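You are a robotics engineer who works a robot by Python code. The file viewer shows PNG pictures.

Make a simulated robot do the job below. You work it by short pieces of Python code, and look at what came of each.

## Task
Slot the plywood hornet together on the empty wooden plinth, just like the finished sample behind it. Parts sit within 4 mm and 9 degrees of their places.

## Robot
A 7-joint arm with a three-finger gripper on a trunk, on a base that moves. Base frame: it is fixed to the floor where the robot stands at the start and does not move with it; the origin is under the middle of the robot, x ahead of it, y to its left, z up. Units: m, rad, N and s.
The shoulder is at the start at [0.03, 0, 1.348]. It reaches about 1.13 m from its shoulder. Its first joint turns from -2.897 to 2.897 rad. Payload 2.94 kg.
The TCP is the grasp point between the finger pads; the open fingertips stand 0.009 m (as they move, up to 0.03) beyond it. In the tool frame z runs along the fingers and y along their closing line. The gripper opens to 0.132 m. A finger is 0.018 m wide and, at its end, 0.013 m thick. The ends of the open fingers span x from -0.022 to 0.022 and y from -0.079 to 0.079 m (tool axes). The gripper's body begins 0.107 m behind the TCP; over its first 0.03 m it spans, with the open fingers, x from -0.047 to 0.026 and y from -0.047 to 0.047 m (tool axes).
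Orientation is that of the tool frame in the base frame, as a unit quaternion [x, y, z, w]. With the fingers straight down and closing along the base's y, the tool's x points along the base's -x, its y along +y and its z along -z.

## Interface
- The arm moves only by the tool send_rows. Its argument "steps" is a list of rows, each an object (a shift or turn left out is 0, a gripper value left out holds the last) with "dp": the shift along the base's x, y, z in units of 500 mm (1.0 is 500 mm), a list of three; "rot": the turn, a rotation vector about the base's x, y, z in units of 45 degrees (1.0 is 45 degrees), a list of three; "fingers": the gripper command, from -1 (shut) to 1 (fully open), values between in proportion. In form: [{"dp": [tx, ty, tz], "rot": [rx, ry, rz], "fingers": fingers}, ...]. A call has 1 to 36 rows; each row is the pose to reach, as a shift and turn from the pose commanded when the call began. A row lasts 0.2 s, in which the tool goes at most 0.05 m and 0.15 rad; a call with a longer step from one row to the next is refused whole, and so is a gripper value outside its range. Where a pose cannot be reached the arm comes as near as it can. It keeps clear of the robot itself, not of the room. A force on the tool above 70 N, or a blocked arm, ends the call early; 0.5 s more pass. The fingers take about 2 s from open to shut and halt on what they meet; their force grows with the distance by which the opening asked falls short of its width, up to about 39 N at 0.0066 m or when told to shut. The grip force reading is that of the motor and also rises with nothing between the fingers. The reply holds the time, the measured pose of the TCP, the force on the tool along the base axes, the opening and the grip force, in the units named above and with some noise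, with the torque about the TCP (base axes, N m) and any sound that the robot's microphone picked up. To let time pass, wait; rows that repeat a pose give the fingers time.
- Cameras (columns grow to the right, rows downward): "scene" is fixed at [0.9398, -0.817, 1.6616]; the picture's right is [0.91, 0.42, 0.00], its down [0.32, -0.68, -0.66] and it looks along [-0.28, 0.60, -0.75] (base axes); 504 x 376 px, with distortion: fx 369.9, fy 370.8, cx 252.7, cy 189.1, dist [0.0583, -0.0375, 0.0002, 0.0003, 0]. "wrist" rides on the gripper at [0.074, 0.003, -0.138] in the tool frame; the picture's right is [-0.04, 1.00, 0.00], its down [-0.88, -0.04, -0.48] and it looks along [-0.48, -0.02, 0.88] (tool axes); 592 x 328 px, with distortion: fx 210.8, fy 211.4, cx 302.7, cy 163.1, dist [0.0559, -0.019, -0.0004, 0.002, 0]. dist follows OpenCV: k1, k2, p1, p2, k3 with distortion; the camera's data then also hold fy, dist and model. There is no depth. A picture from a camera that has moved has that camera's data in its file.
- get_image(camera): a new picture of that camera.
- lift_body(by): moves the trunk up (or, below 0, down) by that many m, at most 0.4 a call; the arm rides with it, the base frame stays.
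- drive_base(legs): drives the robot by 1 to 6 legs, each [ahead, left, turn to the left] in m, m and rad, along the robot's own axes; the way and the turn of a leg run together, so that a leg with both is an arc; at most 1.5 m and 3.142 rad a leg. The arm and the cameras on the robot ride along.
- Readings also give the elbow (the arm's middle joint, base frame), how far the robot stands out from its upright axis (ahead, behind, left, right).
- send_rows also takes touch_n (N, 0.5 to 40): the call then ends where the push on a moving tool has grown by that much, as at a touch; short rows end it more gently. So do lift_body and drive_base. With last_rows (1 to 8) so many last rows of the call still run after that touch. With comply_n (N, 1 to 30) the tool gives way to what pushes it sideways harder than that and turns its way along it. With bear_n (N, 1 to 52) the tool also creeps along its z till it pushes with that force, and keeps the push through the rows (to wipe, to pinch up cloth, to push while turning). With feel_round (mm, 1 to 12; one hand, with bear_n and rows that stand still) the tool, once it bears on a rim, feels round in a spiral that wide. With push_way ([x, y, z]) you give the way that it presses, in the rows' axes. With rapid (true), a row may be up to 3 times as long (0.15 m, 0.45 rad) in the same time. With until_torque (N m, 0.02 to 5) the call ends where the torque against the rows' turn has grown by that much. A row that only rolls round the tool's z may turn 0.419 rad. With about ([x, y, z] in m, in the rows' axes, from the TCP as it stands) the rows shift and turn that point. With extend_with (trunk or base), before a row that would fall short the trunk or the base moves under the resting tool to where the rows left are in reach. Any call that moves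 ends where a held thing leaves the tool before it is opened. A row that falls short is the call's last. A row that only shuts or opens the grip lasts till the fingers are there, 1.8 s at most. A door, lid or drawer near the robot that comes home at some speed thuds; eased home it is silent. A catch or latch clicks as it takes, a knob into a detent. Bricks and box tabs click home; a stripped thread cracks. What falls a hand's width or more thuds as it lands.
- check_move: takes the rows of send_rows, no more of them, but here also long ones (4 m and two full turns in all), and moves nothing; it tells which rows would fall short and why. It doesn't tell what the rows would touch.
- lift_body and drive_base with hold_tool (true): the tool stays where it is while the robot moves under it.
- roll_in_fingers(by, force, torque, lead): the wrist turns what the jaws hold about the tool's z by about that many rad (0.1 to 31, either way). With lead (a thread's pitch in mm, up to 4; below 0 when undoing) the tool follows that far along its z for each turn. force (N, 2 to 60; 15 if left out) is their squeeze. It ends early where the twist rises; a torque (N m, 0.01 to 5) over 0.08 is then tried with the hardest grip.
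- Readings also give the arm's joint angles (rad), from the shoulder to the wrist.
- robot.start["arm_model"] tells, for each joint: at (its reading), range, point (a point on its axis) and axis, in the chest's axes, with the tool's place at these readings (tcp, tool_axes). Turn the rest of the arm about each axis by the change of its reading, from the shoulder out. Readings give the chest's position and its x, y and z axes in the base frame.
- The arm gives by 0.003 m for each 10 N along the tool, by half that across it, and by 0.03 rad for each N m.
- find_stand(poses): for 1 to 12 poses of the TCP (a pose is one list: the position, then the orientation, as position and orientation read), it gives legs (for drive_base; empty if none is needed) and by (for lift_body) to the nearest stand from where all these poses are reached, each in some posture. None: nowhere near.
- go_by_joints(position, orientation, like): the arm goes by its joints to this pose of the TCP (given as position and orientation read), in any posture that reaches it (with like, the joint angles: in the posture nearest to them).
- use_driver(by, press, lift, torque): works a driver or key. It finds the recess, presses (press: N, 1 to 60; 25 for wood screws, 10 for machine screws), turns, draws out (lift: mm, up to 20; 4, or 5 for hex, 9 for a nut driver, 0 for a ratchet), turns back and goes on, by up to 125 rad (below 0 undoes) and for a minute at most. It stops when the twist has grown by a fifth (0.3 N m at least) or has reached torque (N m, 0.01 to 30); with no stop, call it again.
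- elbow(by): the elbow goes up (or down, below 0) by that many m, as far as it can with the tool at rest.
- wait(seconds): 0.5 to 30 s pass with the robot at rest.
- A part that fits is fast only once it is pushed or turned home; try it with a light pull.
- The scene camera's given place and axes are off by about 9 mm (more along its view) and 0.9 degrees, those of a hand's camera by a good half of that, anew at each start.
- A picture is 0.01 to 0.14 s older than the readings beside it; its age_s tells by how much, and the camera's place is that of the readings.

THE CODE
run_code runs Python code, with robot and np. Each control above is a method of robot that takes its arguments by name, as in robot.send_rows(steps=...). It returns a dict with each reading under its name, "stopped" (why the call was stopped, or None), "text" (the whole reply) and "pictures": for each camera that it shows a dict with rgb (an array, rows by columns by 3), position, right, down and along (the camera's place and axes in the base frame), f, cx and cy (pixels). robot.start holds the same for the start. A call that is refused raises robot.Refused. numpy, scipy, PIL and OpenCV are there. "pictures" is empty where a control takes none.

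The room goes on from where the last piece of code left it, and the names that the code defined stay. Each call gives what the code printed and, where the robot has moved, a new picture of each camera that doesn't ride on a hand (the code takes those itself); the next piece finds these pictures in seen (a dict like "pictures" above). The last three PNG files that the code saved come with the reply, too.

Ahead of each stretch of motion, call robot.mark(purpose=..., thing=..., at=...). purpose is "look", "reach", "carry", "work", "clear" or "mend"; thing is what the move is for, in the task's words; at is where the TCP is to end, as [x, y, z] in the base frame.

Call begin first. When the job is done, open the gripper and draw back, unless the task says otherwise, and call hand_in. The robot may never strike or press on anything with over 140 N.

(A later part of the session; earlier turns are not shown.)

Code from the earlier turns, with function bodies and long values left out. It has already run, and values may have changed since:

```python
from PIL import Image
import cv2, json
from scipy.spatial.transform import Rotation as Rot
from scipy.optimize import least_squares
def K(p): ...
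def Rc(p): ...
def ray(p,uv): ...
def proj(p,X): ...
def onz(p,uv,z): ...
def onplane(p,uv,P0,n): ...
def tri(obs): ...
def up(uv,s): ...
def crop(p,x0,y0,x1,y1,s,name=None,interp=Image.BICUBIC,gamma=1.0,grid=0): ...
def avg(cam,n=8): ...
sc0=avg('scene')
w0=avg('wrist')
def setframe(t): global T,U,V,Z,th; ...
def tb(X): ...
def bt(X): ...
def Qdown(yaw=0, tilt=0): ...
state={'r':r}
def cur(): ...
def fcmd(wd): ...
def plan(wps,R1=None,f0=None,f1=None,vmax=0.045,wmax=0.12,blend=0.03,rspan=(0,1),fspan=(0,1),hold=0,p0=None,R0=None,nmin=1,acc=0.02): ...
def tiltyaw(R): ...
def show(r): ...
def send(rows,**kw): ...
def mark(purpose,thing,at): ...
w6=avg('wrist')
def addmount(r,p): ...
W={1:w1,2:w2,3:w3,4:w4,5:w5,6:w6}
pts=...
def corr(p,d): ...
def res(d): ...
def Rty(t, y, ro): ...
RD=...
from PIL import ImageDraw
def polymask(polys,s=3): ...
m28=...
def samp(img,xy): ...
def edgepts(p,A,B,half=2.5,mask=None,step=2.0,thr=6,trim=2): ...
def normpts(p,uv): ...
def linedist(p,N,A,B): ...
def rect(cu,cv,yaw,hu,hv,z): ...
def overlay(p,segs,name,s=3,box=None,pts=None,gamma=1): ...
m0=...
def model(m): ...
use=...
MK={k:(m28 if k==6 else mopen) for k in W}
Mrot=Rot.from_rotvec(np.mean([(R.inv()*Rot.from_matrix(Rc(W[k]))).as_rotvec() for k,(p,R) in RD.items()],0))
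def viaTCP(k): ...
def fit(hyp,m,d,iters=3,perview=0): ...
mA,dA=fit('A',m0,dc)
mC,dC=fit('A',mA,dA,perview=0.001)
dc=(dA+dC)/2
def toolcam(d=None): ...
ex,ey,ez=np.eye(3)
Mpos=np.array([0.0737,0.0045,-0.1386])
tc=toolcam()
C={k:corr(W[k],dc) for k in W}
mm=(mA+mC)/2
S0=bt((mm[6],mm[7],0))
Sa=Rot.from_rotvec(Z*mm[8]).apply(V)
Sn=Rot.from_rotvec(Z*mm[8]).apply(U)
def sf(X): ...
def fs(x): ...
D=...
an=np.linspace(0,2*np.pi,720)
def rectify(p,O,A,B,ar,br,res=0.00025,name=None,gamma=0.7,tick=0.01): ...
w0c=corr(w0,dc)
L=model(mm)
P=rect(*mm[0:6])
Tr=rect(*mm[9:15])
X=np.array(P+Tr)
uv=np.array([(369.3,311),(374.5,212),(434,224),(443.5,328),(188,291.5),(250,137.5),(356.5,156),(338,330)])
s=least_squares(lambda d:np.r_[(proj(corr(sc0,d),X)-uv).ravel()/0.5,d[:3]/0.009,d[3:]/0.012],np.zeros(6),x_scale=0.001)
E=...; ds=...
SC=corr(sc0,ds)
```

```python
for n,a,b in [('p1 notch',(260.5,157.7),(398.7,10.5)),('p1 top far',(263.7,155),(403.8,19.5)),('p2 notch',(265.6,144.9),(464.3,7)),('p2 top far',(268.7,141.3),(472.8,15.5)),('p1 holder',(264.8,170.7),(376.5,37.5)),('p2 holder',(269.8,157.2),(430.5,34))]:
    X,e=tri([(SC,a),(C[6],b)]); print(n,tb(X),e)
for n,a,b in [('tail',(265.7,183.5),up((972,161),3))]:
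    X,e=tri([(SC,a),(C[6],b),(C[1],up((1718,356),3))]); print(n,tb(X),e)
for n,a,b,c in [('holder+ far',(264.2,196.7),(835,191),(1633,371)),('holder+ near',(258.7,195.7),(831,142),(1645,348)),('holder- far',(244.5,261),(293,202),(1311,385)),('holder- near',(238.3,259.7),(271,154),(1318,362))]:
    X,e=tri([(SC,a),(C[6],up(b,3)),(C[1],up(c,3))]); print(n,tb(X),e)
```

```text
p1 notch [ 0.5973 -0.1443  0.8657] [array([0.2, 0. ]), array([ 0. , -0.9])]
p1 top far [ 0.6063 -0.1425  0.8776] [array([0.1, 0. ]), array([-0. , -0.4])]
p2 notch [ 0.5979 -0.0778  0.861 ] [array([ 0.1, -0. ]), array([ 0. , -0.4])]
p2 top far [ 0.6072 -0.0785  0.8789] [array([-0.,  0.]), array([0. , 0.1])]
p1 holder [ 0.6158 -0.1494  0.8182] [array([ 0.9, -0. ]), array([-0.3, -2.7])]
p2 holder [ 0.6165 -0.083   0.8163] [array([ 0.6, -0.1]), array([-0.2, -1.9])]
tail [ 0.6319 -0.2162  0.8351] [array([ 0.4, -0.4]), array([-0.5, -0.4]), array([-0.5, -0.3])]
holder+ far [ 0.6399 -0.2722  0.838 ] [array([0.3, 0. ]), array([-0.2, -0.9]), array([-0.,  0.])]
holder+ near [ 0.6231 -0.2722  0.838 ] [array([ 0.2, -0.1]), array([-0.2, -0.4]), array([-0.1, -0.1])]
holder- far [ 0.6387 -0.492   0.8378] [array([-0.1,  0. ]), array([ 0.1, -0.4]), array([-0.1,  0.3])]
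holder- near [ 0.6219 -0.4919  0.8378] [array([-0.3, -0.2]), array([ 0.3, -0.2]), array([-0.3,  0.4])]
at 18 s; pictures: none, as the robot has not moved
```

```python
def campose(p):
    Rt=Rot.from_matrix(Rc(p))*Mrot.inv(); return p['position']-Rt.apply(Mpos),Rt
def cur(): return campose(robot.get_image(camera='wrist')['pictures']['wrist'])
LOG=[]
def show(r):
    p,R=cur(); pr=tb(r['position']); LOG.append((r['t'],tb(p),pr,R.as_quat(),r['orientation']))
    print('t',r['t'],'tcp',(tb(p)*1000).round(1),'rd-cam',((pr-tb(p))*1000).round(1),'tyr',tiltyaw(R).round(2),'F',tb(r['ft_force']).round(1),'T',tb(r['ft_torque']).round(2),'w',r['grip_width'],'gf',r['grasp_force'],'stop',r['stopped'])
    extra=[l for l in r['text'].split('\n') if l.split(':')[0] not in ('t','position','orientation','ft_force','ft_torque','grip_width','grasp_force','joint angles','elbow','trunk travel left (down, up)','robot x, y, heading','stands out','chest position','chest axes',"joints allow a turn about the tool's z of")]
    if extra: print('   ',extra)
PICS={}
def snap(name,n=6):
    p=avg('wrist',n); tp,R=campose(p); q=corr(p,dc); q['tp']=tp; q['tR']=R; q['raw']=p; PICS[name]=q; return q
YT=-0.0062   # the tray's yaw in the table frame
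tg=(0.5965,-0.1435,0.923)
rows=plan([(0.61,-0.155,0.97),tg],Qdown(YT,0),blend=0.04)
mark('reach','first post',tg)
r=send(rows)
p=snap('post1_pre'); crop(p,200,40,420,240,6,'a.png',gamma=0.7,grid=10)
```

```text
t 19.8 tcp [ 596.9 -141.   923.2] rd-cam [-1.   2.   1.2] tyr [ 0.2  -0.46 -0.  ] F [ 0.4 -0.5  0.3] T [ 0.01 -0.   -0.01] w 0.0274 gf 0.1 stop None
at 20 s; pictures: scene, a.png
```

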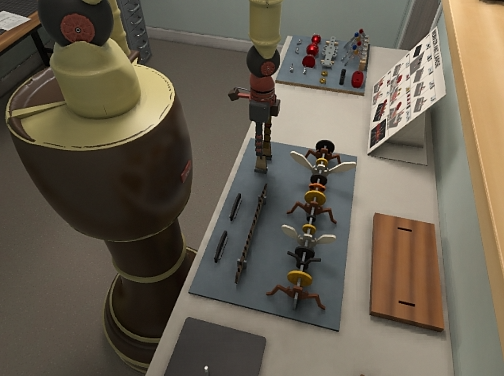

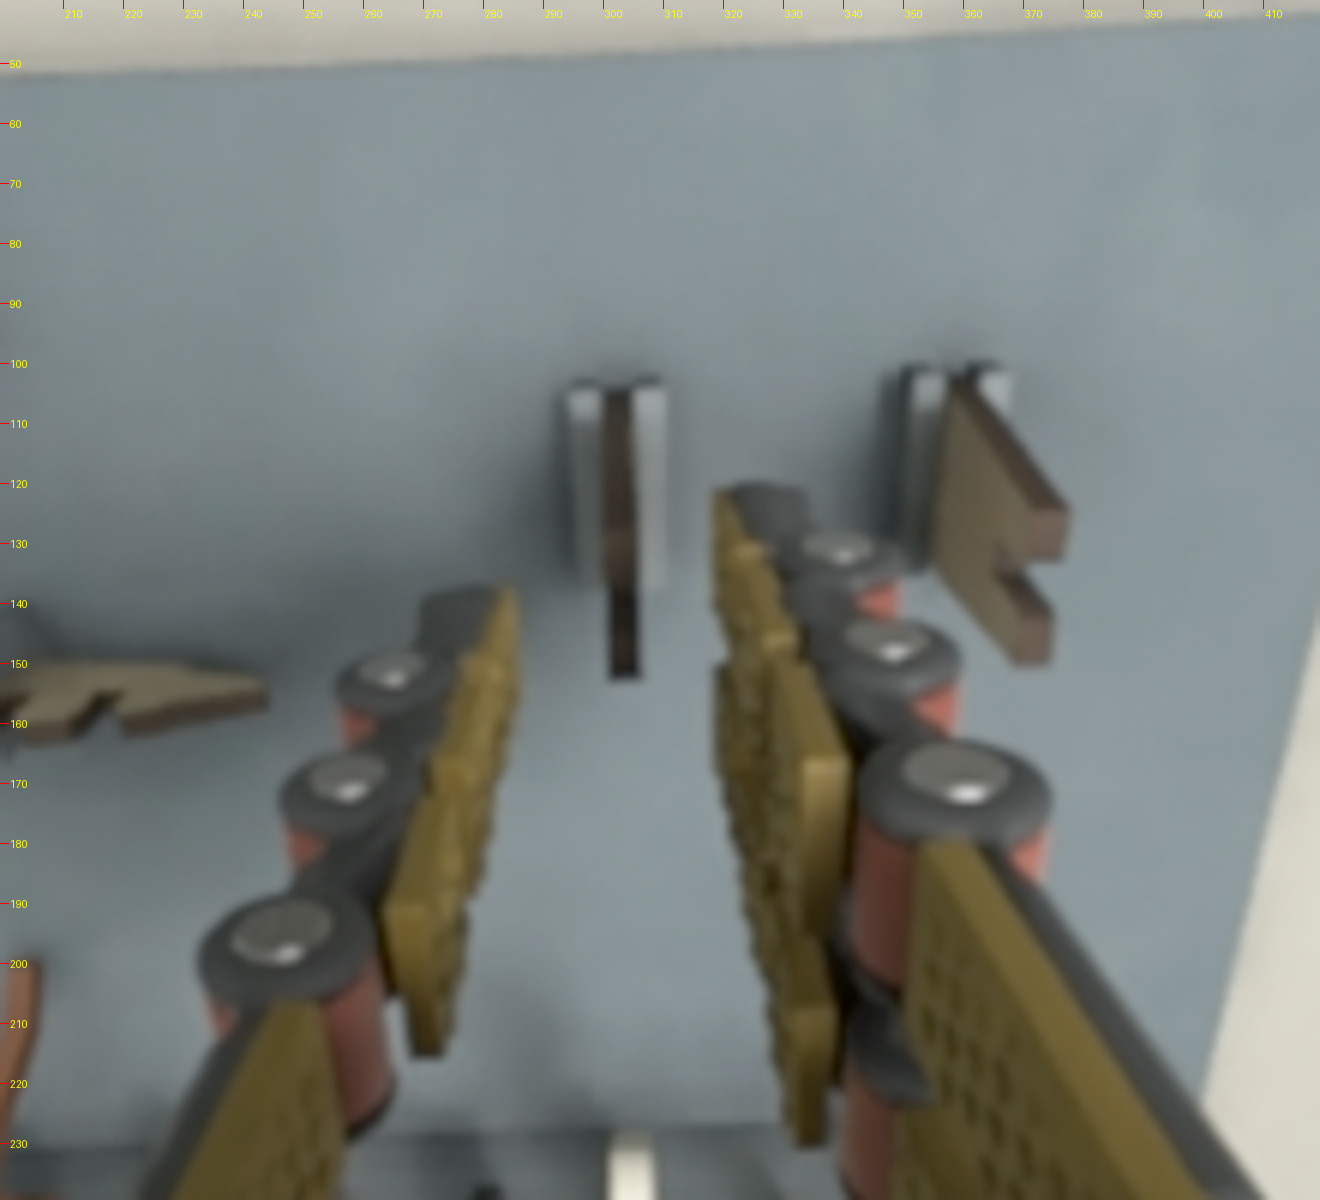

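```python
p=PICS['post1_pre']
for n,a,b in [('p2 far top far corner +v',(374.8,150.3),(474.3,21.3)),('p2 far top near corner +v',(375.0,141.5),(477.8,9.8)),('p2 far top far corner -v',(368.8,150.5),(468.3,22.7)),('p1 far top far corner +v',(306.3,152.8),(405.4,25.3)),('p1 holder far',(297,137.5),(376.5,37.5))]:
    X,e=tri([(p,a),(C[6],b)]); print(n,tb(X),e)
X,e=tri([(p,(244,154.7)),(C[6],up((972,161),3))]); print('tail',tb(X),e)
print([ (n,round(float(np.median(linedist(p,normpts(p,edgepts(p,*L[n],half=3,mask=m28,trim=4)),*L[n]))),2)) for n in ('T0','T1','T2')])
rectify(p,bt((0,-0.0815,0)),U,Z,(0.56,0.64),(0.795,0.895),res=0.0001,name='a.png',tick=0.005)
rectify(C[6],bt((0,-0.0815,0)),U,Z,(0.56,0.64),(0.795,0.895),res=0.0001,name='b.png',tick=0.005)
rectify(p,bt((0,0,0.878)),V,U,(-0.17,-0.06),(0.55,0.63),res=0.0001,name='c.png',tick=0.005)
```

```text
p2 far top far corner +v [ 0.6122 -0.0729  0.8769] [array([-1.1, -0.7]), array([1.2, 0.5])]
p2 far top near corner +v [ 0.6031 -0.0736  0.8775] [array([-0.7, -0.5]), array([0.8, 0.4])]
p2 far top far corner -v [ 0.6128 -0.0779  0.8759] [array([-0.8, -0.5]), array([0.8, 0.4])]
p1 far top far corner +v [ 0.6119 -0.1386  0.8766] [array([-0.8, -0.6]), array([0.8, 0.6])]
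p1 holder far [ 0.6188 -0.1487  0.819 ] [array([-0.1, -0.1]), array([0.1, 0.1])]
tail [ 0.633  -0.2145  0.8308] [array([-0.6, -0.4]), array([0.5, 0.5])]
[('T0', 2.0), ('T1', -1.71), ('T2', -0.61)]
at 20 s; pictures: a.png, b.png, c.png
```

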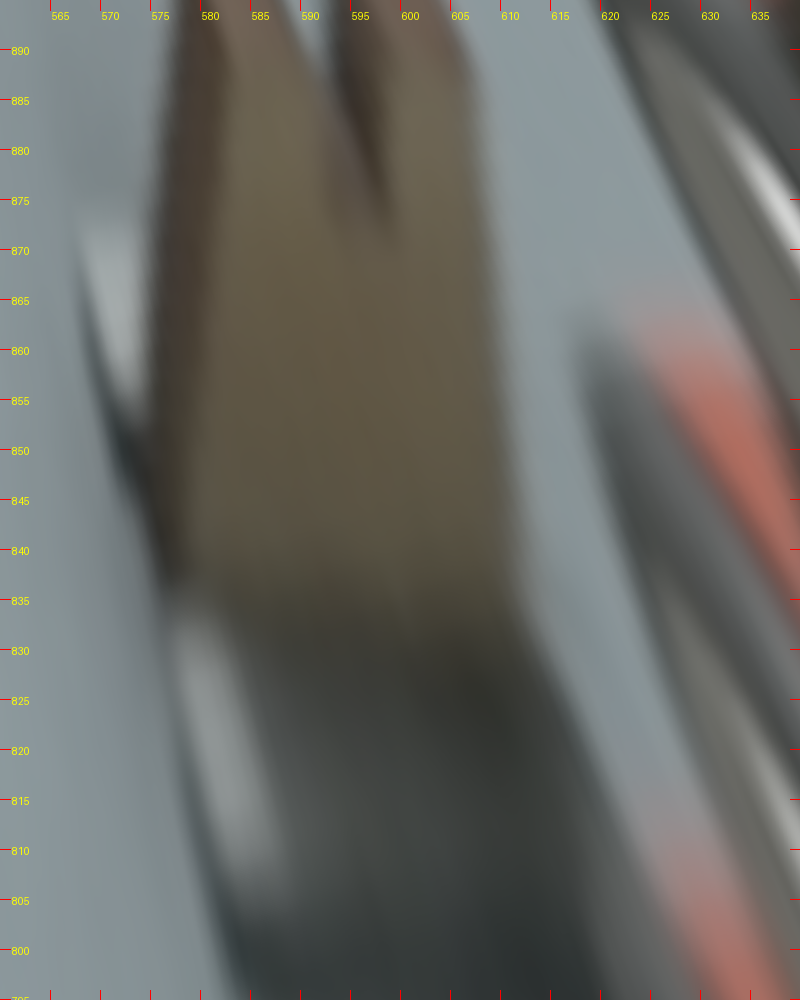

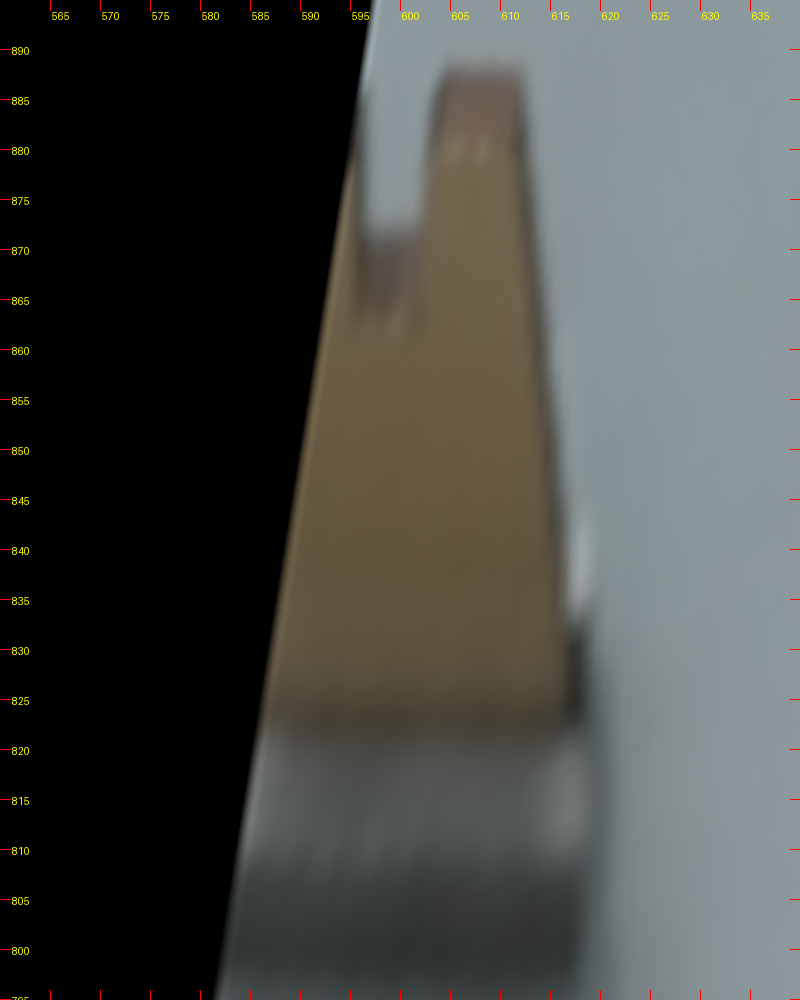

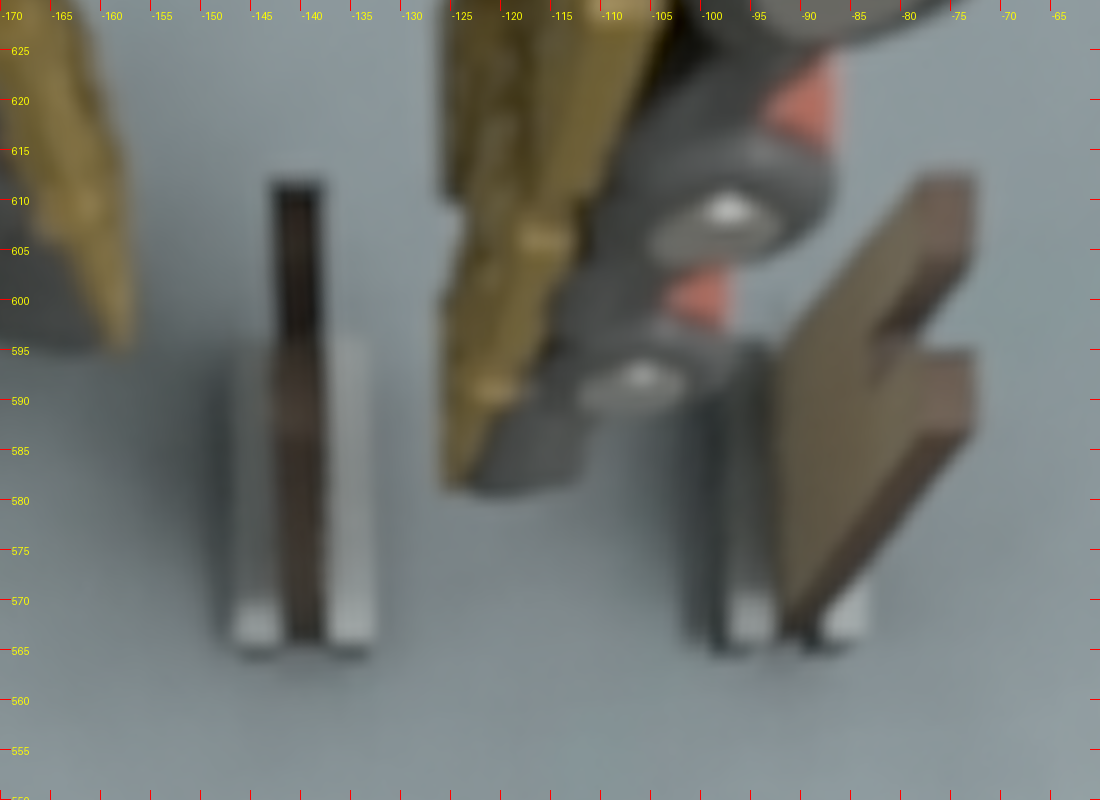

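```python
W[7]=PICS['post1_pre']['raw']; RD[7]=(np.array(state['r']['position']),Rot.from_quat(state['r']['orientation'])); use[7]=['T0','T1','T2']; MK[7]=m28
PT=[{7:(374.8,150.3),6:(474.3,21.3)},{7:(375.0,141.5),6:(477.8,9.8)},{7:(368.8,150.5),6:(468.3,22.7)},{7:(306.3,152.8),6:(405.4,25.3)},{7:(244,154.7),6:up((972,161),3),1:up((1718,356),3)}]
for n in ('s1a','s1b','tail','forefar','hindfar','PA'): PT.append({k:up(uv,3) for k,uv in pts[n].items()})
def fit(alpha,m,d,iters=3,perview=0,quiet=False):
    base={}
    offs={k:viaTCP(k)['position']-W[k]['position'] for k in W}
    for k in W: base[k]=dict(W[k]); base[k]['position']=W[k]['position']+alpha*offs[k]
    e=np.zeros(6*len(W)); KS=list(W)
    def cam(k,d,e): 
        i=KS.index(k); return corr(base[k],d+e[6*i:6*i+6])
    L=model(mm); E=[]
    for k in W:
        for n in use[k]:
            uv=edgepts(corr(W[k],dc),*L[n],half=(3 if k>=7 else 1.5),mask=MK[k],trim=4)
            if len(uv)>2: E.append((k,n,normpts(W[k],uv)))
    def f(x,full=False):
        L=model(x[:len(m)]); d=x[len(m):len(m)+6]; ee=x[len(m)+6:] if perview else e; C={k:cam(k,d,ee) for k in W}
        o=[linedist(C[k],N,*L[n]) for k,n,N in E]
        if full: return o
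        o=[np.sign(a)*np.sqrt(np.log1p((a/0.3)**2))*min(1,np.sqrt(10/len(a))) for a in o]
        for ob in PT:
            obs=[(C[k],uv) for k,uv in ob.items()]; X,_=tri(obs); a=np.concatenate([proj(p,X)[0]-uv for p,uv in obs]); o.append(np.sign(a)*np.sqrt(np.log1p((a/0.3)**2)))
        pr=[(x[:len(m)]-m0)/0.01,d[:3]/0.004,d[3:]/0.006]
        if perview: pr.append((ee.reshape(-1,6)/([perview]*3+[0.0007]*3)).ravel())
        return np.concatenate(o+pr)
    s=least_squares(f,np.r_[m,d,e] if perview else np.r_[m,d],x_scale=0.001,max_nfev=40); m=s.x[:len(m)]; d=s.x[len(m):len(m)+6]
    if perview: e=s.x[len(m)+6:]
    o=f(s.x,True)
    print(alpha,'cost',s.cost,'d',d,'\n m',m[:15])
    if perview:
        for k in W: print(k,(tb(cam(k,d,e)['position']-corr(W[k],d)['position'])*1000).round(1),(tb(offs[k])*1000).round(1))
    return m,d
for a in (-0.5,0,0.5,1): fit(a,mm,dc)
fit(0,mm,dc,perview=0.002)
```

```text
-0.5 cost 212.89717499853955 d [-0.0057  0.0026 -0.0007  0.0027  0.0029 -0.0053] 
 m [ 1.0347 -0.3922  0.0085  0.0794  0.1494  0.8239  0.9865 -0.8469 -0.2163  0.7091 -0.2984 -0.0063  0.1839  0.3018  0.8052]
0 cost 155.56663165346026 d [-0.0034  0.001  -0.0006  0.0038  0.0036 -0.0032] 
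 m [ 1.0342 -0.388   0.0057  0.0795  0.1495  0.8229  0.9849 -0.8433 -0.2178  0.7076 -0.2954 -0.0077  0.1846  0.3004  0.8048]
0.5 cost 109.62588044079244 d [-0.0005 -0.0006 -0.0005  0.005   0.0042 -0.0015] 
 m [ 1.0337 -0.3833  0.0032  0.0797  0.1497  0.822   0.9833 -0.8392 -0.2191  0.706  -0.2898 -0.009   0.1852  0.3011  0.8043]
1 cost 154.28614576469633 d [ 0.0034 -0.0017 -0.0005  0.006   0.0045 -0.0001] 
 m [ 1.0336 -0.3779  0.0009  0.0798  0.1499  0.8214  0.9824 -0.8344 -0.2206  0.7048 -0.2842 -0.0091  0.1857  0.3012  0.804 ]
0 cost 88.67503236492901 d [-0.0015 -0.0002 -0.0008  0.0041  0.0042 -0.0014] 
 m [ 1.0343 -0.3856  0.002   0.0796  0.1495  0.8223  0.9839 -0.841  -0.22    0.7065 -0.2921 -0.0085  0.1855  0.3009  0.8043]
1 [-0.3  0.8 -0.4] [-1.6  1.9  2.1]
2 [ 0.4 -0.2 -0. ] [-0.8  2.9  0.7]
3 [-0.5 -0.4 -0.4] [-1.5  1.4  0.4]
4 [-0.2 -0.2 -0.2] [-1.5  1.   0.8]
5 [0.9 0.3 0.3] [0.4 3.7 2.8]
6 [0.5 0.3 0.7] [0.9 3.8 2.6]
7 [-0.8 -0.8  0.2] [-1.   2.   1.2]
at 20 s; pictures: none, as the robot has not moved
```

```python
mm,dc=fit(0.5,mm,dc,perview=0.0006)
L=model(mm)
FP=[((214.0,149.7),(0.009,-0.0659)),((219.7,170.5),(-0.009,-0.0659)),((393.8,126.0),(0.022,0.0659)),((389.8,149.0),(0.004,0.0659)),((388.5,158.3),(-0.004,0.0659)),((384.7,178),(-0.022,0.0659))]
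FQ=[((285.2,137.0),(0.009,-0.0137)),((287.3,156),(-0.009,-0.0137)),((318.2,120.7),(0.022,0.0137)),((318.2,141),(0.004,0.0137)),((318.3,150),(-0.004,0.0137))]
tc=toolcam(dc); print(tc['position'])
def f(x):
    q=dict(tc); q['position']=tc['position']+np.r_[x[:2],0]
    return np.concatenate([proj(q,[a,b,x[2]])[0]-uv for uv,(a,b) in FP]+[proj(q,[a,b,x[3]])[0]-uv for uv,(a,b) in FQ])
s=least_squares(f,[0,0,0.008,0.028],x_scale=0.001); print(s.x,s.fun.round(1))
TOFF=-np.r_[s.x[:2],0]     # finger centre, in the reading's tool frame
tc['position']=tc['position']-TOFF
def fuse(p,rdpos):
    Rt=Rot.from_matrix(Rc(p))*Mrot.inv(); tp=0.5*(p['position']-Rt.apply(Mpos))+0.5*np.array(rdpos)
    q=dict(p); q['position']=tp+Rt.apply(Mpos); q=corr(q,dc); q['tp']=tp+Rt.apply(TOFF); q['tR']=Rt; q['raw']=p; q['rd']=np.array(rdpos); return q
def cur():
    q=fuse(robot.get_image(camera='wrist')['pictures']['wrist'],state['r']['position']); return q['tp'],q['tR']
def snap(name,n=6):
    PICS[name]=q=fuse(avg('wrist',n),state['r']['position']); return q
C={k:fuse(W[k],RD[k][0]) for k in W}; PICS['post1_pre']=p=C[7]
print(tb(p['tp']))
for ob in PT[:7]:
    X,e=tri([(C[k],uv) for k,uv in ob.items()]); print(tb(X),np.array(e).tolist())
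print(tb(onz(p,[(303.6,152.8),(372,150.4),(374.5,123.5)],0.877)))
```

```text
0.5 cost 90.99476965578152 d [-0.0016 -0.0003 -0.0003  0.0041  0.0041 -0.0013] 
 m [ 1.0345 -0.3844  0.0019  0.0797  0.1497  0.8223  0.9839 -0.8402 -0.2201  0.7064 -0.2908 -0.0088  0.1856  0.3012  0.8043]
1 [-0.7  1.6  0.7] [-1.6  1.9  2.1]
2 [-0.3  1.   0.3] [-0.8  2.9  0.7]
3 [-0.9  0.6  0.2] [-1.5  1.4  0.4]
4 [-0.5  0.7  0.6] [-1.5  1.   0.8]
5 [0.6 1.7 1.3] [0.4 3.7 2.8]
6 [0.3 1.9 1.4] [0.9 3.8 2.6]
7 [-1.   0.9  0.8] [-1.   2.   1.2]
[ 0.0742  0.003  -0.1388]
[-0.0013 -0.0002  0.0069  0.0278] [ 0.2 -0.1 -0.  -0.2  0.1 -0.2  0.  -0.  -0.3  0.2  0.1  0.4  0.3 -0.  -0.2  0.2 -0.1 -0.3 -0.   0.2 -0.1 -0.1]
[ 0.5951 -0.1398  0.9238]
[ 0.6115 -0.0707  0.8763] [[-0.3, -0.2], [0.3, 0.1]]
[ 0.6024 -0.0715  0.8769] [[0.1, 0.0], [-0.1, -0.0]]
[ 0.6122 -0.0758  0.8753] [[0.0, 0.0], [-0.0, -0.0]]
[ 0.611  -0.1366  0.8762] [[-0.1, -0.1], [0.1, 0.1]]
[ 0.6316 -0.2121  0.8337] [[-0.4, 0.9], [0.7, -0.3], [-0.4, -0.3]]
[ 1.0172 -0.4936  0.8224] [[0.6, 0.3], [-0.1, 0.6], [-0.1, -0.1], [-0.1, -0.5]]
[ 1.0513 -0.4936  0.8226] [[0.9, -0.5], [-0.2, -0.3], [0.5, 0.1], [-0.4, 0.2]]
[[ 0.6106 -0.1391  0.877 ]
 [ 0.6114 -0.0733  0.877 ]
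 [ 0.5847 -0.0741  0.877 ]]
at 20 s; pictures: none, as the robot has not moved
```

```python
YT=-0.008
tg=(0.5975,-0.1391,0.8828)
rows=plan([tg],Qdown(YT,0),f0=fcmd(0.028),f1=fcmd(0.014),acc=0.008,hold=1)
mark('reach','first post',tg)
r=send(rows)
p=snap('post1_at'); crop(p,250,90,360,200,8,'a.png',gamma=0.7,grid=10)
```

```text
t 22.1 tcp [ 599.8 -139.   884.3] rd-cam [1.  1.  0.7] tyr [ 0.13 -0.49  0.02] F [ 0.6 -0.   0.4] T [ 0.03 -0.02 -0.01] w 0.014 gf 0.1 stop None
at 22 s; pictures: scene, a.png
```

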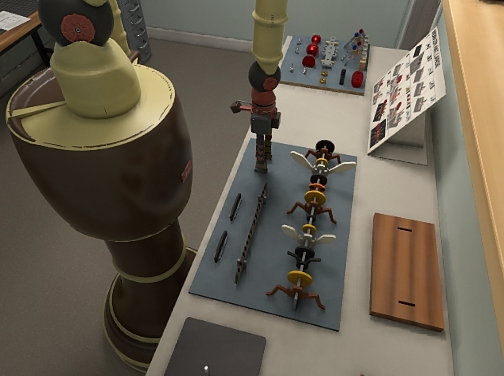

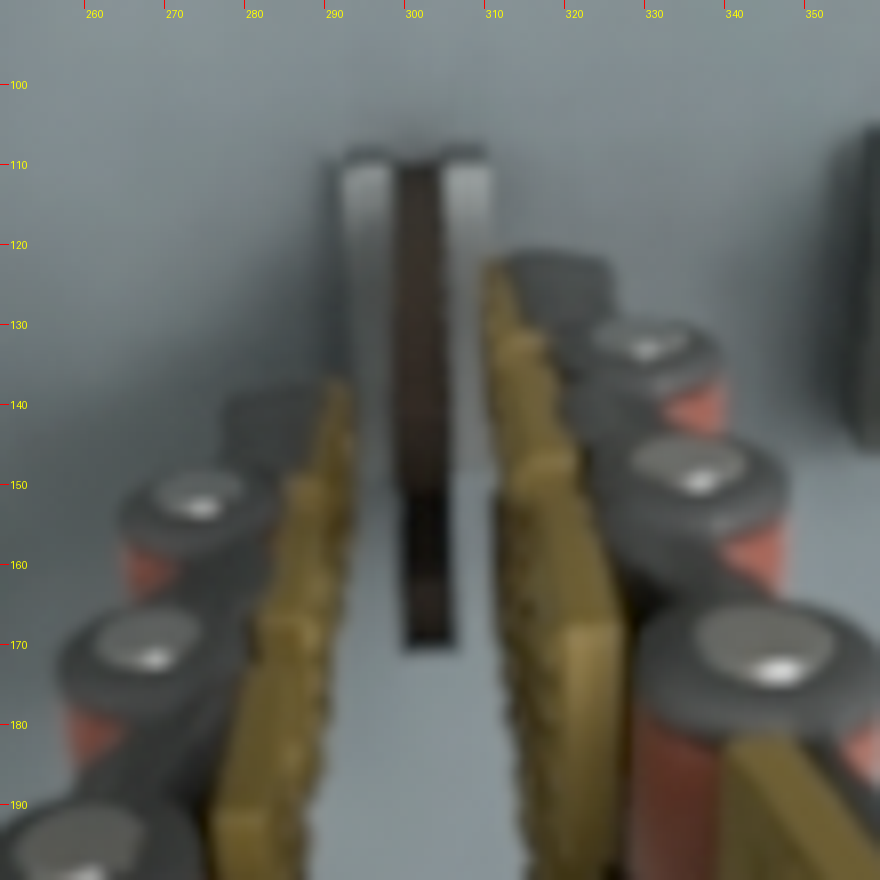

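```python
p=PICS['post1_at']; p0=PICS['post1_pre']
print(tb(onz(p,[(303.3,170.9)],0.8765)),tb(onz(p0,[(303.6,152.8)],0.8765)))
print(tb(onz(p,[(295.2,109.8),(307.8,109.6)],0.818)),tb(onz(p0,[(297,104),(308,103.7)],0.818)))
for q in (p0,p):
    print([(n,round(float(np.median(linedist(q,normpts(q,edgepts(q,*L[n],half=3,mask=m28,trim=4)),*L[n]))),2)) for n in ('T0','T1','T2')])
def still(f,n=1): return [{'dp':[0,0,0],'rot':[0,0,0],'fingers':f} for i in range(n)]
r=send(still(-1))
p=snap('post1_grip'); crop(p,250,90,360,200,8,'a.png',gamma=0.7,grid=10)
```

```text
[[ 0.6127 -0.1388  0.8765]] [[ 0.6108 -0.1392  0.8765]]
[[ 0.5783 -0.1447  0.818 ]
 [ 0.5787 -0.1325  0.818 ]] [[ 0.5772 -0.1448  0.818 ]
 [ 0.5775 -0.1322  0.818 ]]
[('T0', 0.63), ('T1', -0.04), ('T2', -0.13)]
[('T0', 1.86), ('T1', -1.31), ('T2', -1.12)]
t 23.6 tcp [ 598.1 -140.1  882.9] rd-cam [1.5 0.5 0.7] tyr [ 0.07 -0.52  0.09] F [0.2 1.2 0.7] T [ 0.06 -0.   -0.03] w 0.0059 gf 38.2 stop None
    ['mean force: [-0.34, 0.48, 0.21]']
at 24 s; pictures: scene, a.png
```

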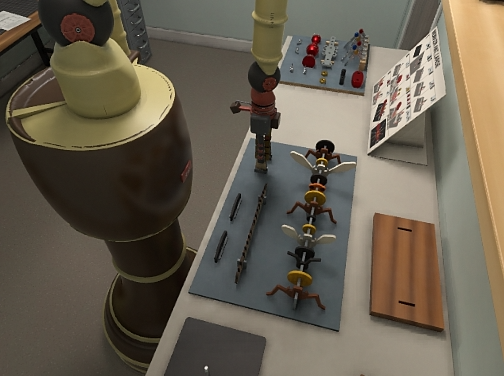

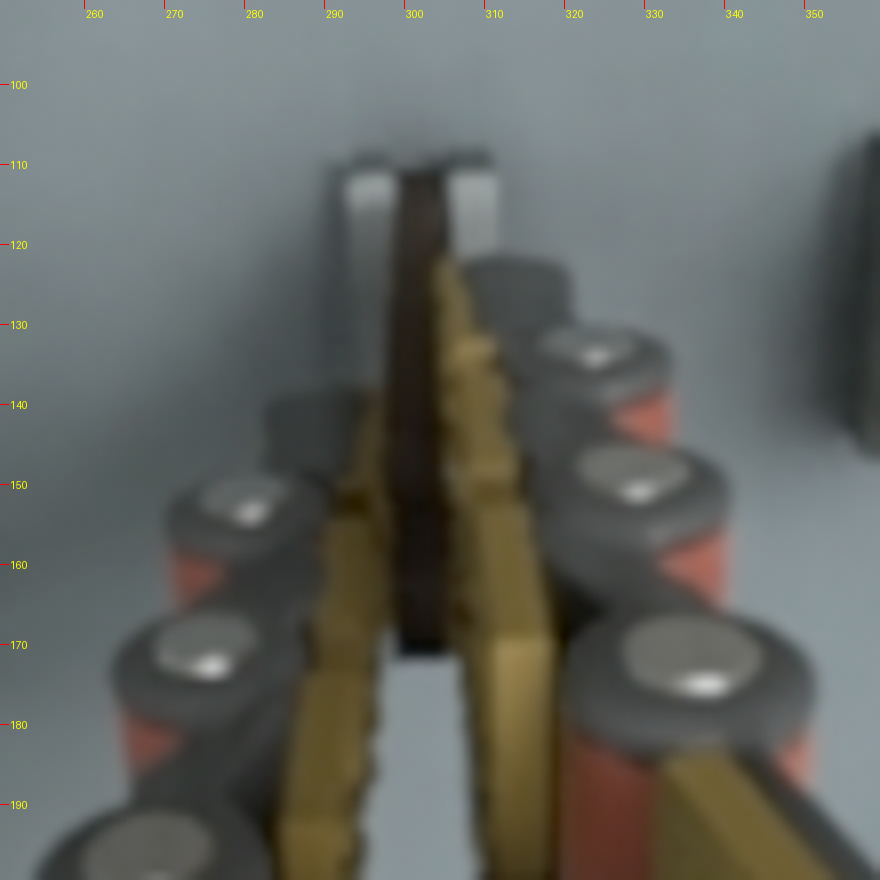

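```python
SC=corr(sc0,ds)
for it in range(3):
    E=[(n,normpts(sc0,edgepts(corr(sc0,ds),*L[n],half=1.5,trim=4))) for n in ['P0','P1','P2','Pb3','T0','T1','T2','T3','M1','M0','M2']]
    def f(d):
        o=[linedist(corr(sc0,d),N,*L[n]) for n,N in E]
        return np.concatenate([np.sign(a)*np.sqrt(np.log1p((a/0.3)**2))*min(1,np.sqrt(10/len(a))) for a in o]+[d[:3]/0.009,d[3:]/0.012])
    ds=least_squares(f,ds,x_scale=0.001).x
SC=corr(sc0,ds)
def sa(x,y): return up((x,y),6)+np.array([180,125])
for n,a,b in [('fore near tip',sa(668,162),(1197,333)),('hind near tip',sa(612,607),(497,418)),('hind far tip',sa(934,670),(586,679)),('ant far',sa(845,807),(406,645)),('ant near',sa(645,765),(328,497)),
  ('legA near foot',sa(518,1012),(284,360)),('legB near foot',sa(642,526),(811,347)),('legC knee',sa(778,150),(1308,413)),('rail end',sa(695,1040),(262,540))]:
    X,e=tri([(SC,a),(C[6],up(b,3))]); print(n,tb(X),np.array(e).tolist())
print('slots w6',tb(onz(C[6],[up(u,3) for u in [(572,787),(583,818),(881,774),(883,806)]],mm[5])))
print('slots sc',tb(onz(SC,[(397,227.2),(411,230),(398,301),(414,304.8)],mm[5])))
rectify(C[4],Z*mm[5],V,U,(-0.545,-0.45),(1.0,1.07),res=0.0001,name='a.png',tick=0.005)
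rectify(C[5],Z*mm[5],V,U,(-0.545,-0.45),(1.0,1.07),res=0.0001,name='b.png',tick=0.005)
p=PICS['post1_grip']; print(onplane(tc,[(302.2,171.5)],[0,0,0.0064],ez), onplane(tc,[(302.2,110.5)],[0.019,0,0.0064],ex))
```

```text
fore near tip [ 0.6868 -0.1419  0.9108] [[-0.5, 0.3], [0.8, 1.3]]
hind near tip [ 0.7122 -0.4015  0.8954] [[-0.1, 0.0], [0.1, 0.2]]
hind far tip [ 0.8459 -0.4026  0.8986] [[-0.4, 0.2], [0.4, 0.7]]
ant far [ 0.8189 -0.4762  0.8997] [[-0.3, 0.1], [0.3, 0.5]]
ant near [ 0.7409 -0.4761  0.8992] [[0.3, -0.0], [-0.3, -0.5]]
legA near foot [ 0.7083 -0.5495  0.8138] [[0.2, 0.0], [-0.2, -0.3]]
legB near foot [ 0.7107 -0.2909  0.8131] [[0.0, -0.0], [-0.0, -0.0]]
legC knee [ 0.7368 -0.0671  0.8641] [[-0.2, 0.2], [0.5, 0.5]]
rail end [ 0.7822 -0.5628  0.8562] [[1.4, -0.2], [-1.4, -1.9]]
slots w6 [[ 1.0175 -0.4934  0.8223]
 [ 1.0513 -0.4948  0.8223]
 [ 1.0171 -0.2736  0.8223]
 [ 1.0515 -0.2742  0.8223]]
slots sc [[ 1.0155 -0.273   0.8223]
 [ 1.0522 -0.2731  0.8223]
 [ 1.0158 -0.4933  0.8223]
 [ 1.0518 -0.4934  0.8223]]
[[-0.0125 -0.0006  0.0064]] [[0.019  0.0008 0.0728]]
at 24 s; pictures: a.png, b.png
```

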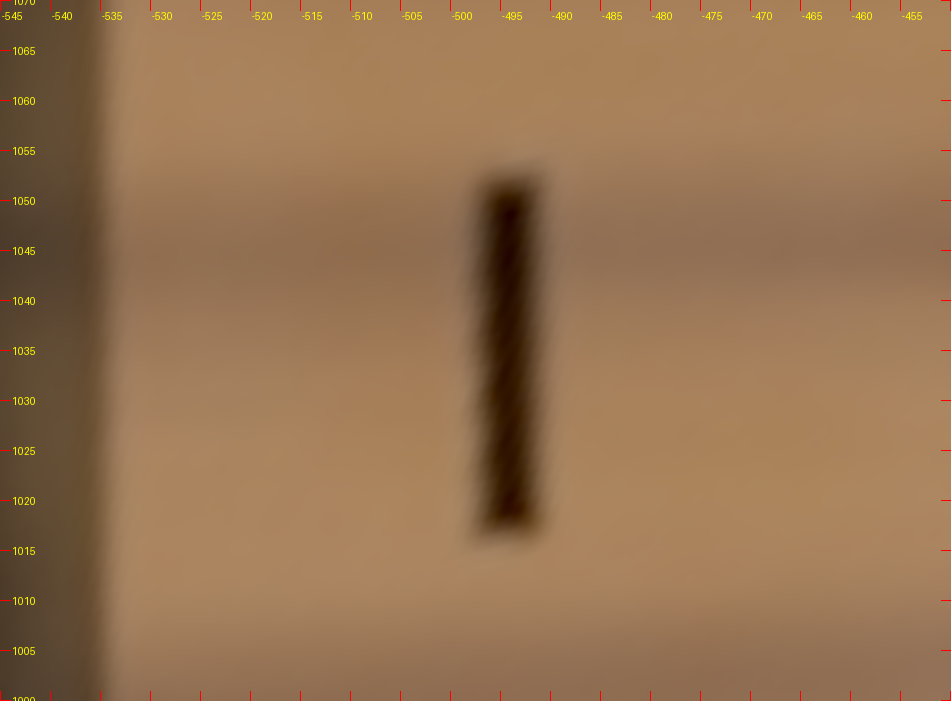

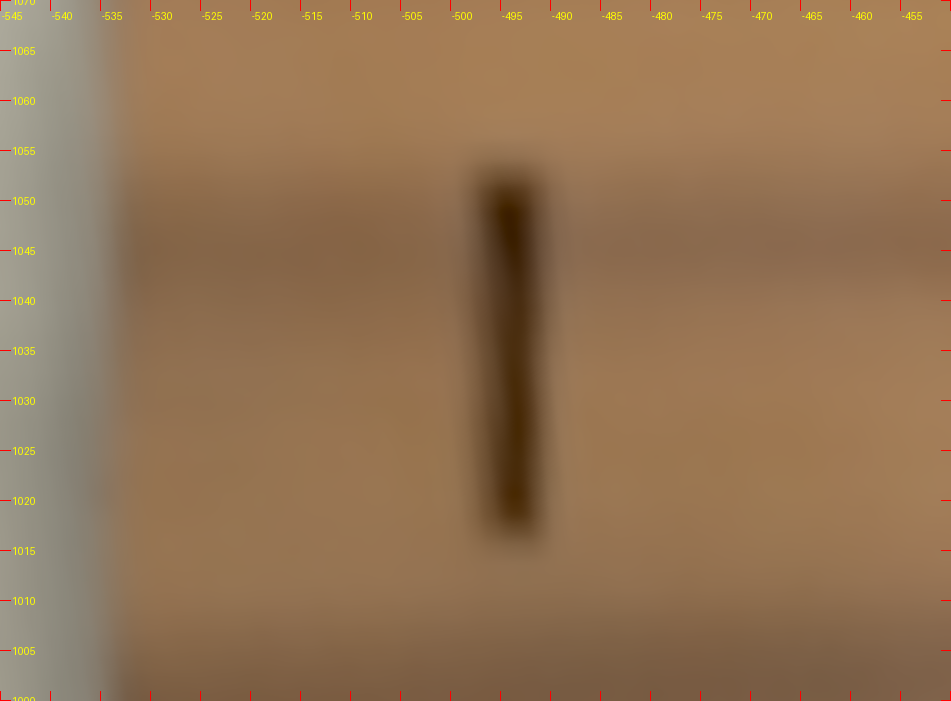

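```python
print('shelf front',tb(onz(SC,[(442,5),(500,350),(470,175)],1.395)))
p0=tb(cur()[0])
rows=plan([p0+[0,0,0.035],(0.64,-0.19,0.985)],blend=0.015,acc=0.012)
mark('carry','first post',(0.64,-0.19,0.985))
r=send(rows)
r=robot.lift_body(by=-0.17,hold_tool=True); state['r']=r; show(r); print(r['joint angles'],tb(r['elbow']),r['chest position'])
p=snap('post1_air'); crop(p,0,0,592,328,3,'a.png'); crop(p,270,80,340,200,9,'b.png',gamma=0.7,grid=10)
s_=avg('scene'); crop(s_,230,100,320,220,9,'c.png',gamma=0.7,grid=10)
```

```text
shelf front [[ 0.9215 -0.2542  1.395 ]
 [ 0.9163 -0.8286  1.395 ]
 [ 0.9184 -0.6574  1.395 ]]
t 25.4 tcp [ 639.7 -190.3  986.5] rd-cam [ 1.2  0.5 -0.4] tyr [ 0.12 -0.38  0.04] F [ 0.2 -0.2  0.4] T [ 0.   -0.03  0.  ] w 0.0059 gf 38.3 stop None
t 28.6 tcp [ 640.1 -189.   986.6] rd-cam [1.3 2.  0.3] tyr [ 0.12 -0.51  0.03] F [ 0.7 -0.4 -0.6] T [0.03 0.04 0.  ] w 0.0059 gf 38.7 stop None
[-0.408, 0.072, 0.358, 2.169, 0.0, 0.538, 0.41] [ 0.409  -0.2907  1.5902] [0.3047, -0.2936, 1.1805]
at 29 s; pictures: scene, a.png, b.png, c.png
```

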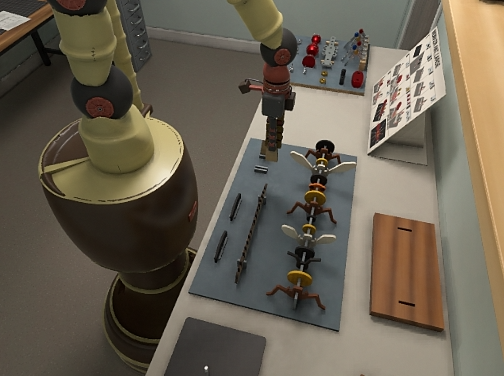

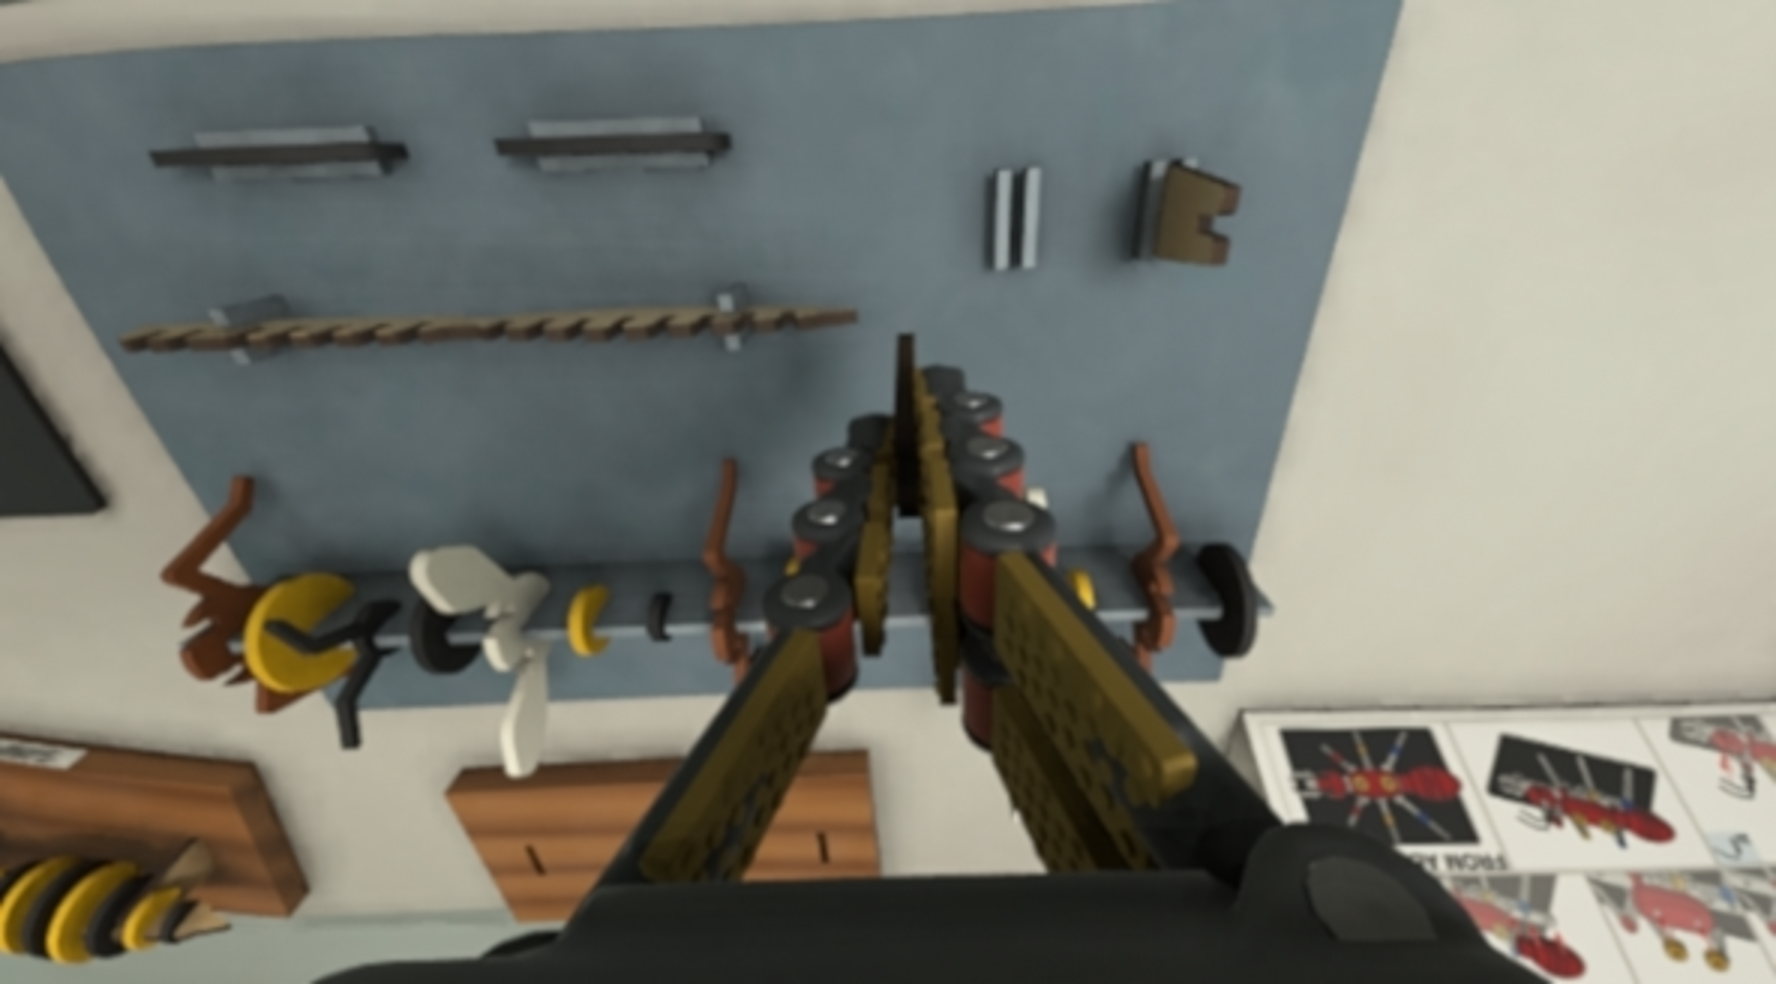

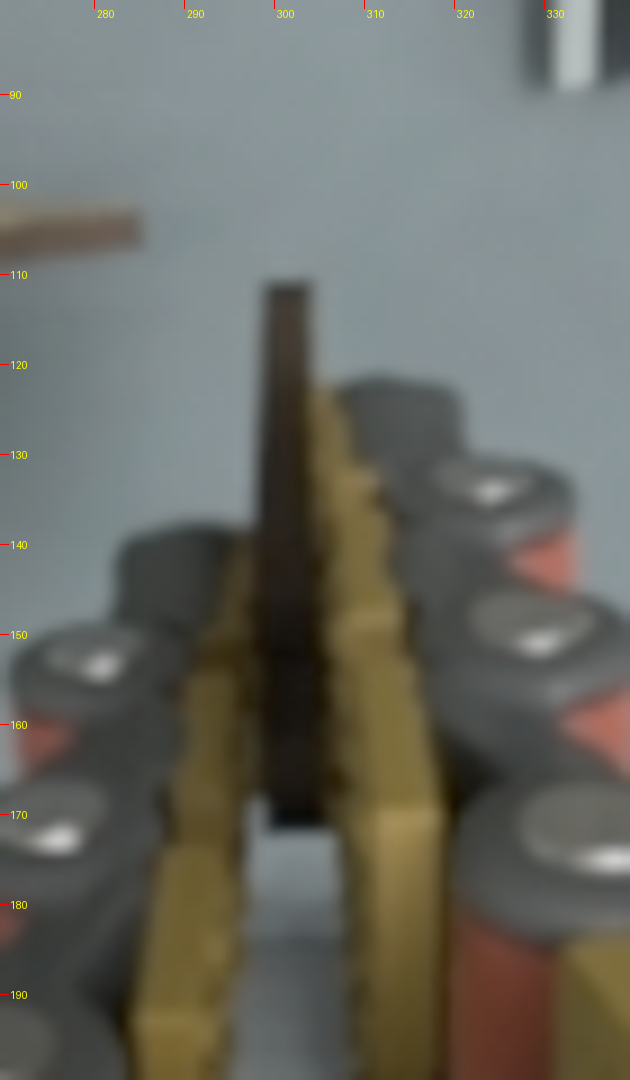

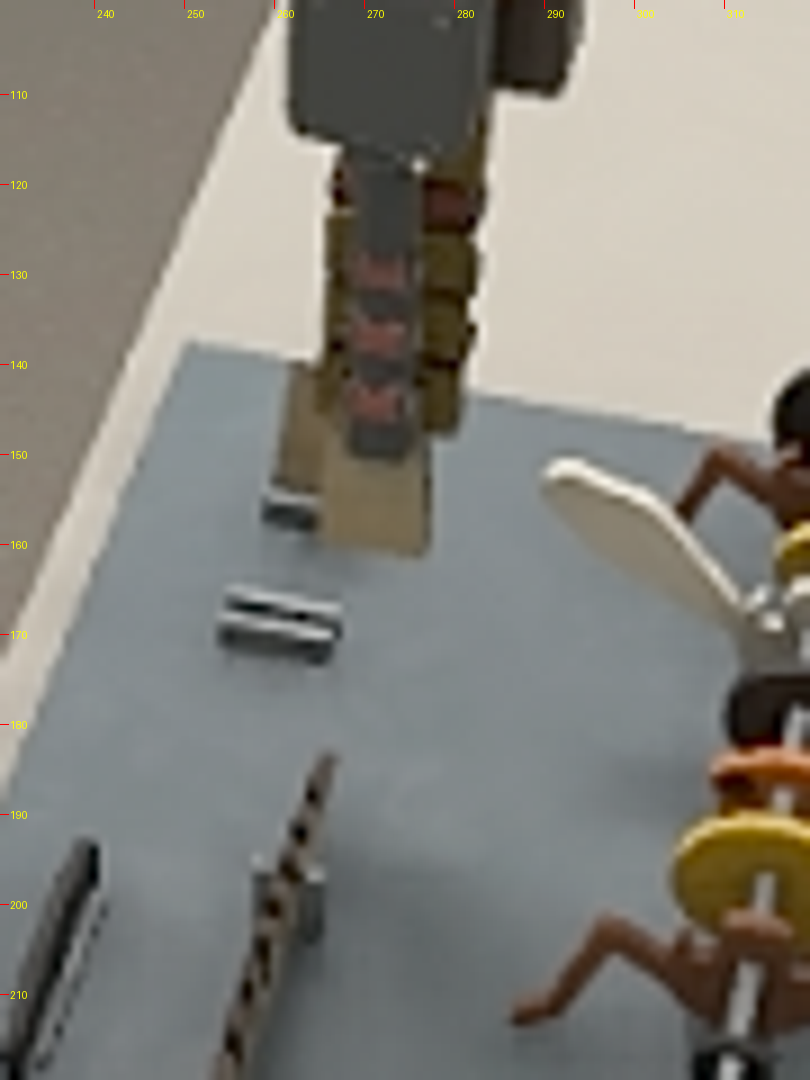

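```python
W[8]=PICS['post1_air']['raw']; RD[8]=(np.array(state['r']['position']),Rot.from_quat(state['r']['orientation'])); C[8]=PICS['post1_air']
YP=0.002
tg=(1.0348,-0.2741,0.913)
rows=plan([(0.78,-0.235,0.99),(0.98,-0.268,0.955),tg],Qdown(YP,0),blend=0.08,hold=2)
print(robot.check_move(steps=rows)['text'])
mark('carry','first post to the left slot of the plinth',tg)
r=send(rows); print(r['joint angles'],tb(r['elbow']))
p=snap('post1_over'); overlay(p,[L[n] for n in L if n[0] in 'PT'],'a.png'); crop(p,270,80,340,200,9,'b.png',gamma=0.7,grid=10)
```

```text
every row is in reach
t 31.5 tcp [1034.9 -279.1  914.6] rd-cam [ 1.3  1.2 -0.3] tyr [-0.    0.11  0.19] F [-0.   0.3 -0.6] T [ 0.   -0.03  0.01] w 0.0059 gf 38.3 stop None
    ['mean force: [0.27, -0.02, 0.09]']
[-0.093, 0.925, 0.141, 1.103, 0.005, 0.965, 0.082] [ 0.6648 -0.3124  1.3871]
at 32 s; pictures: scene, a.png, b.png
```

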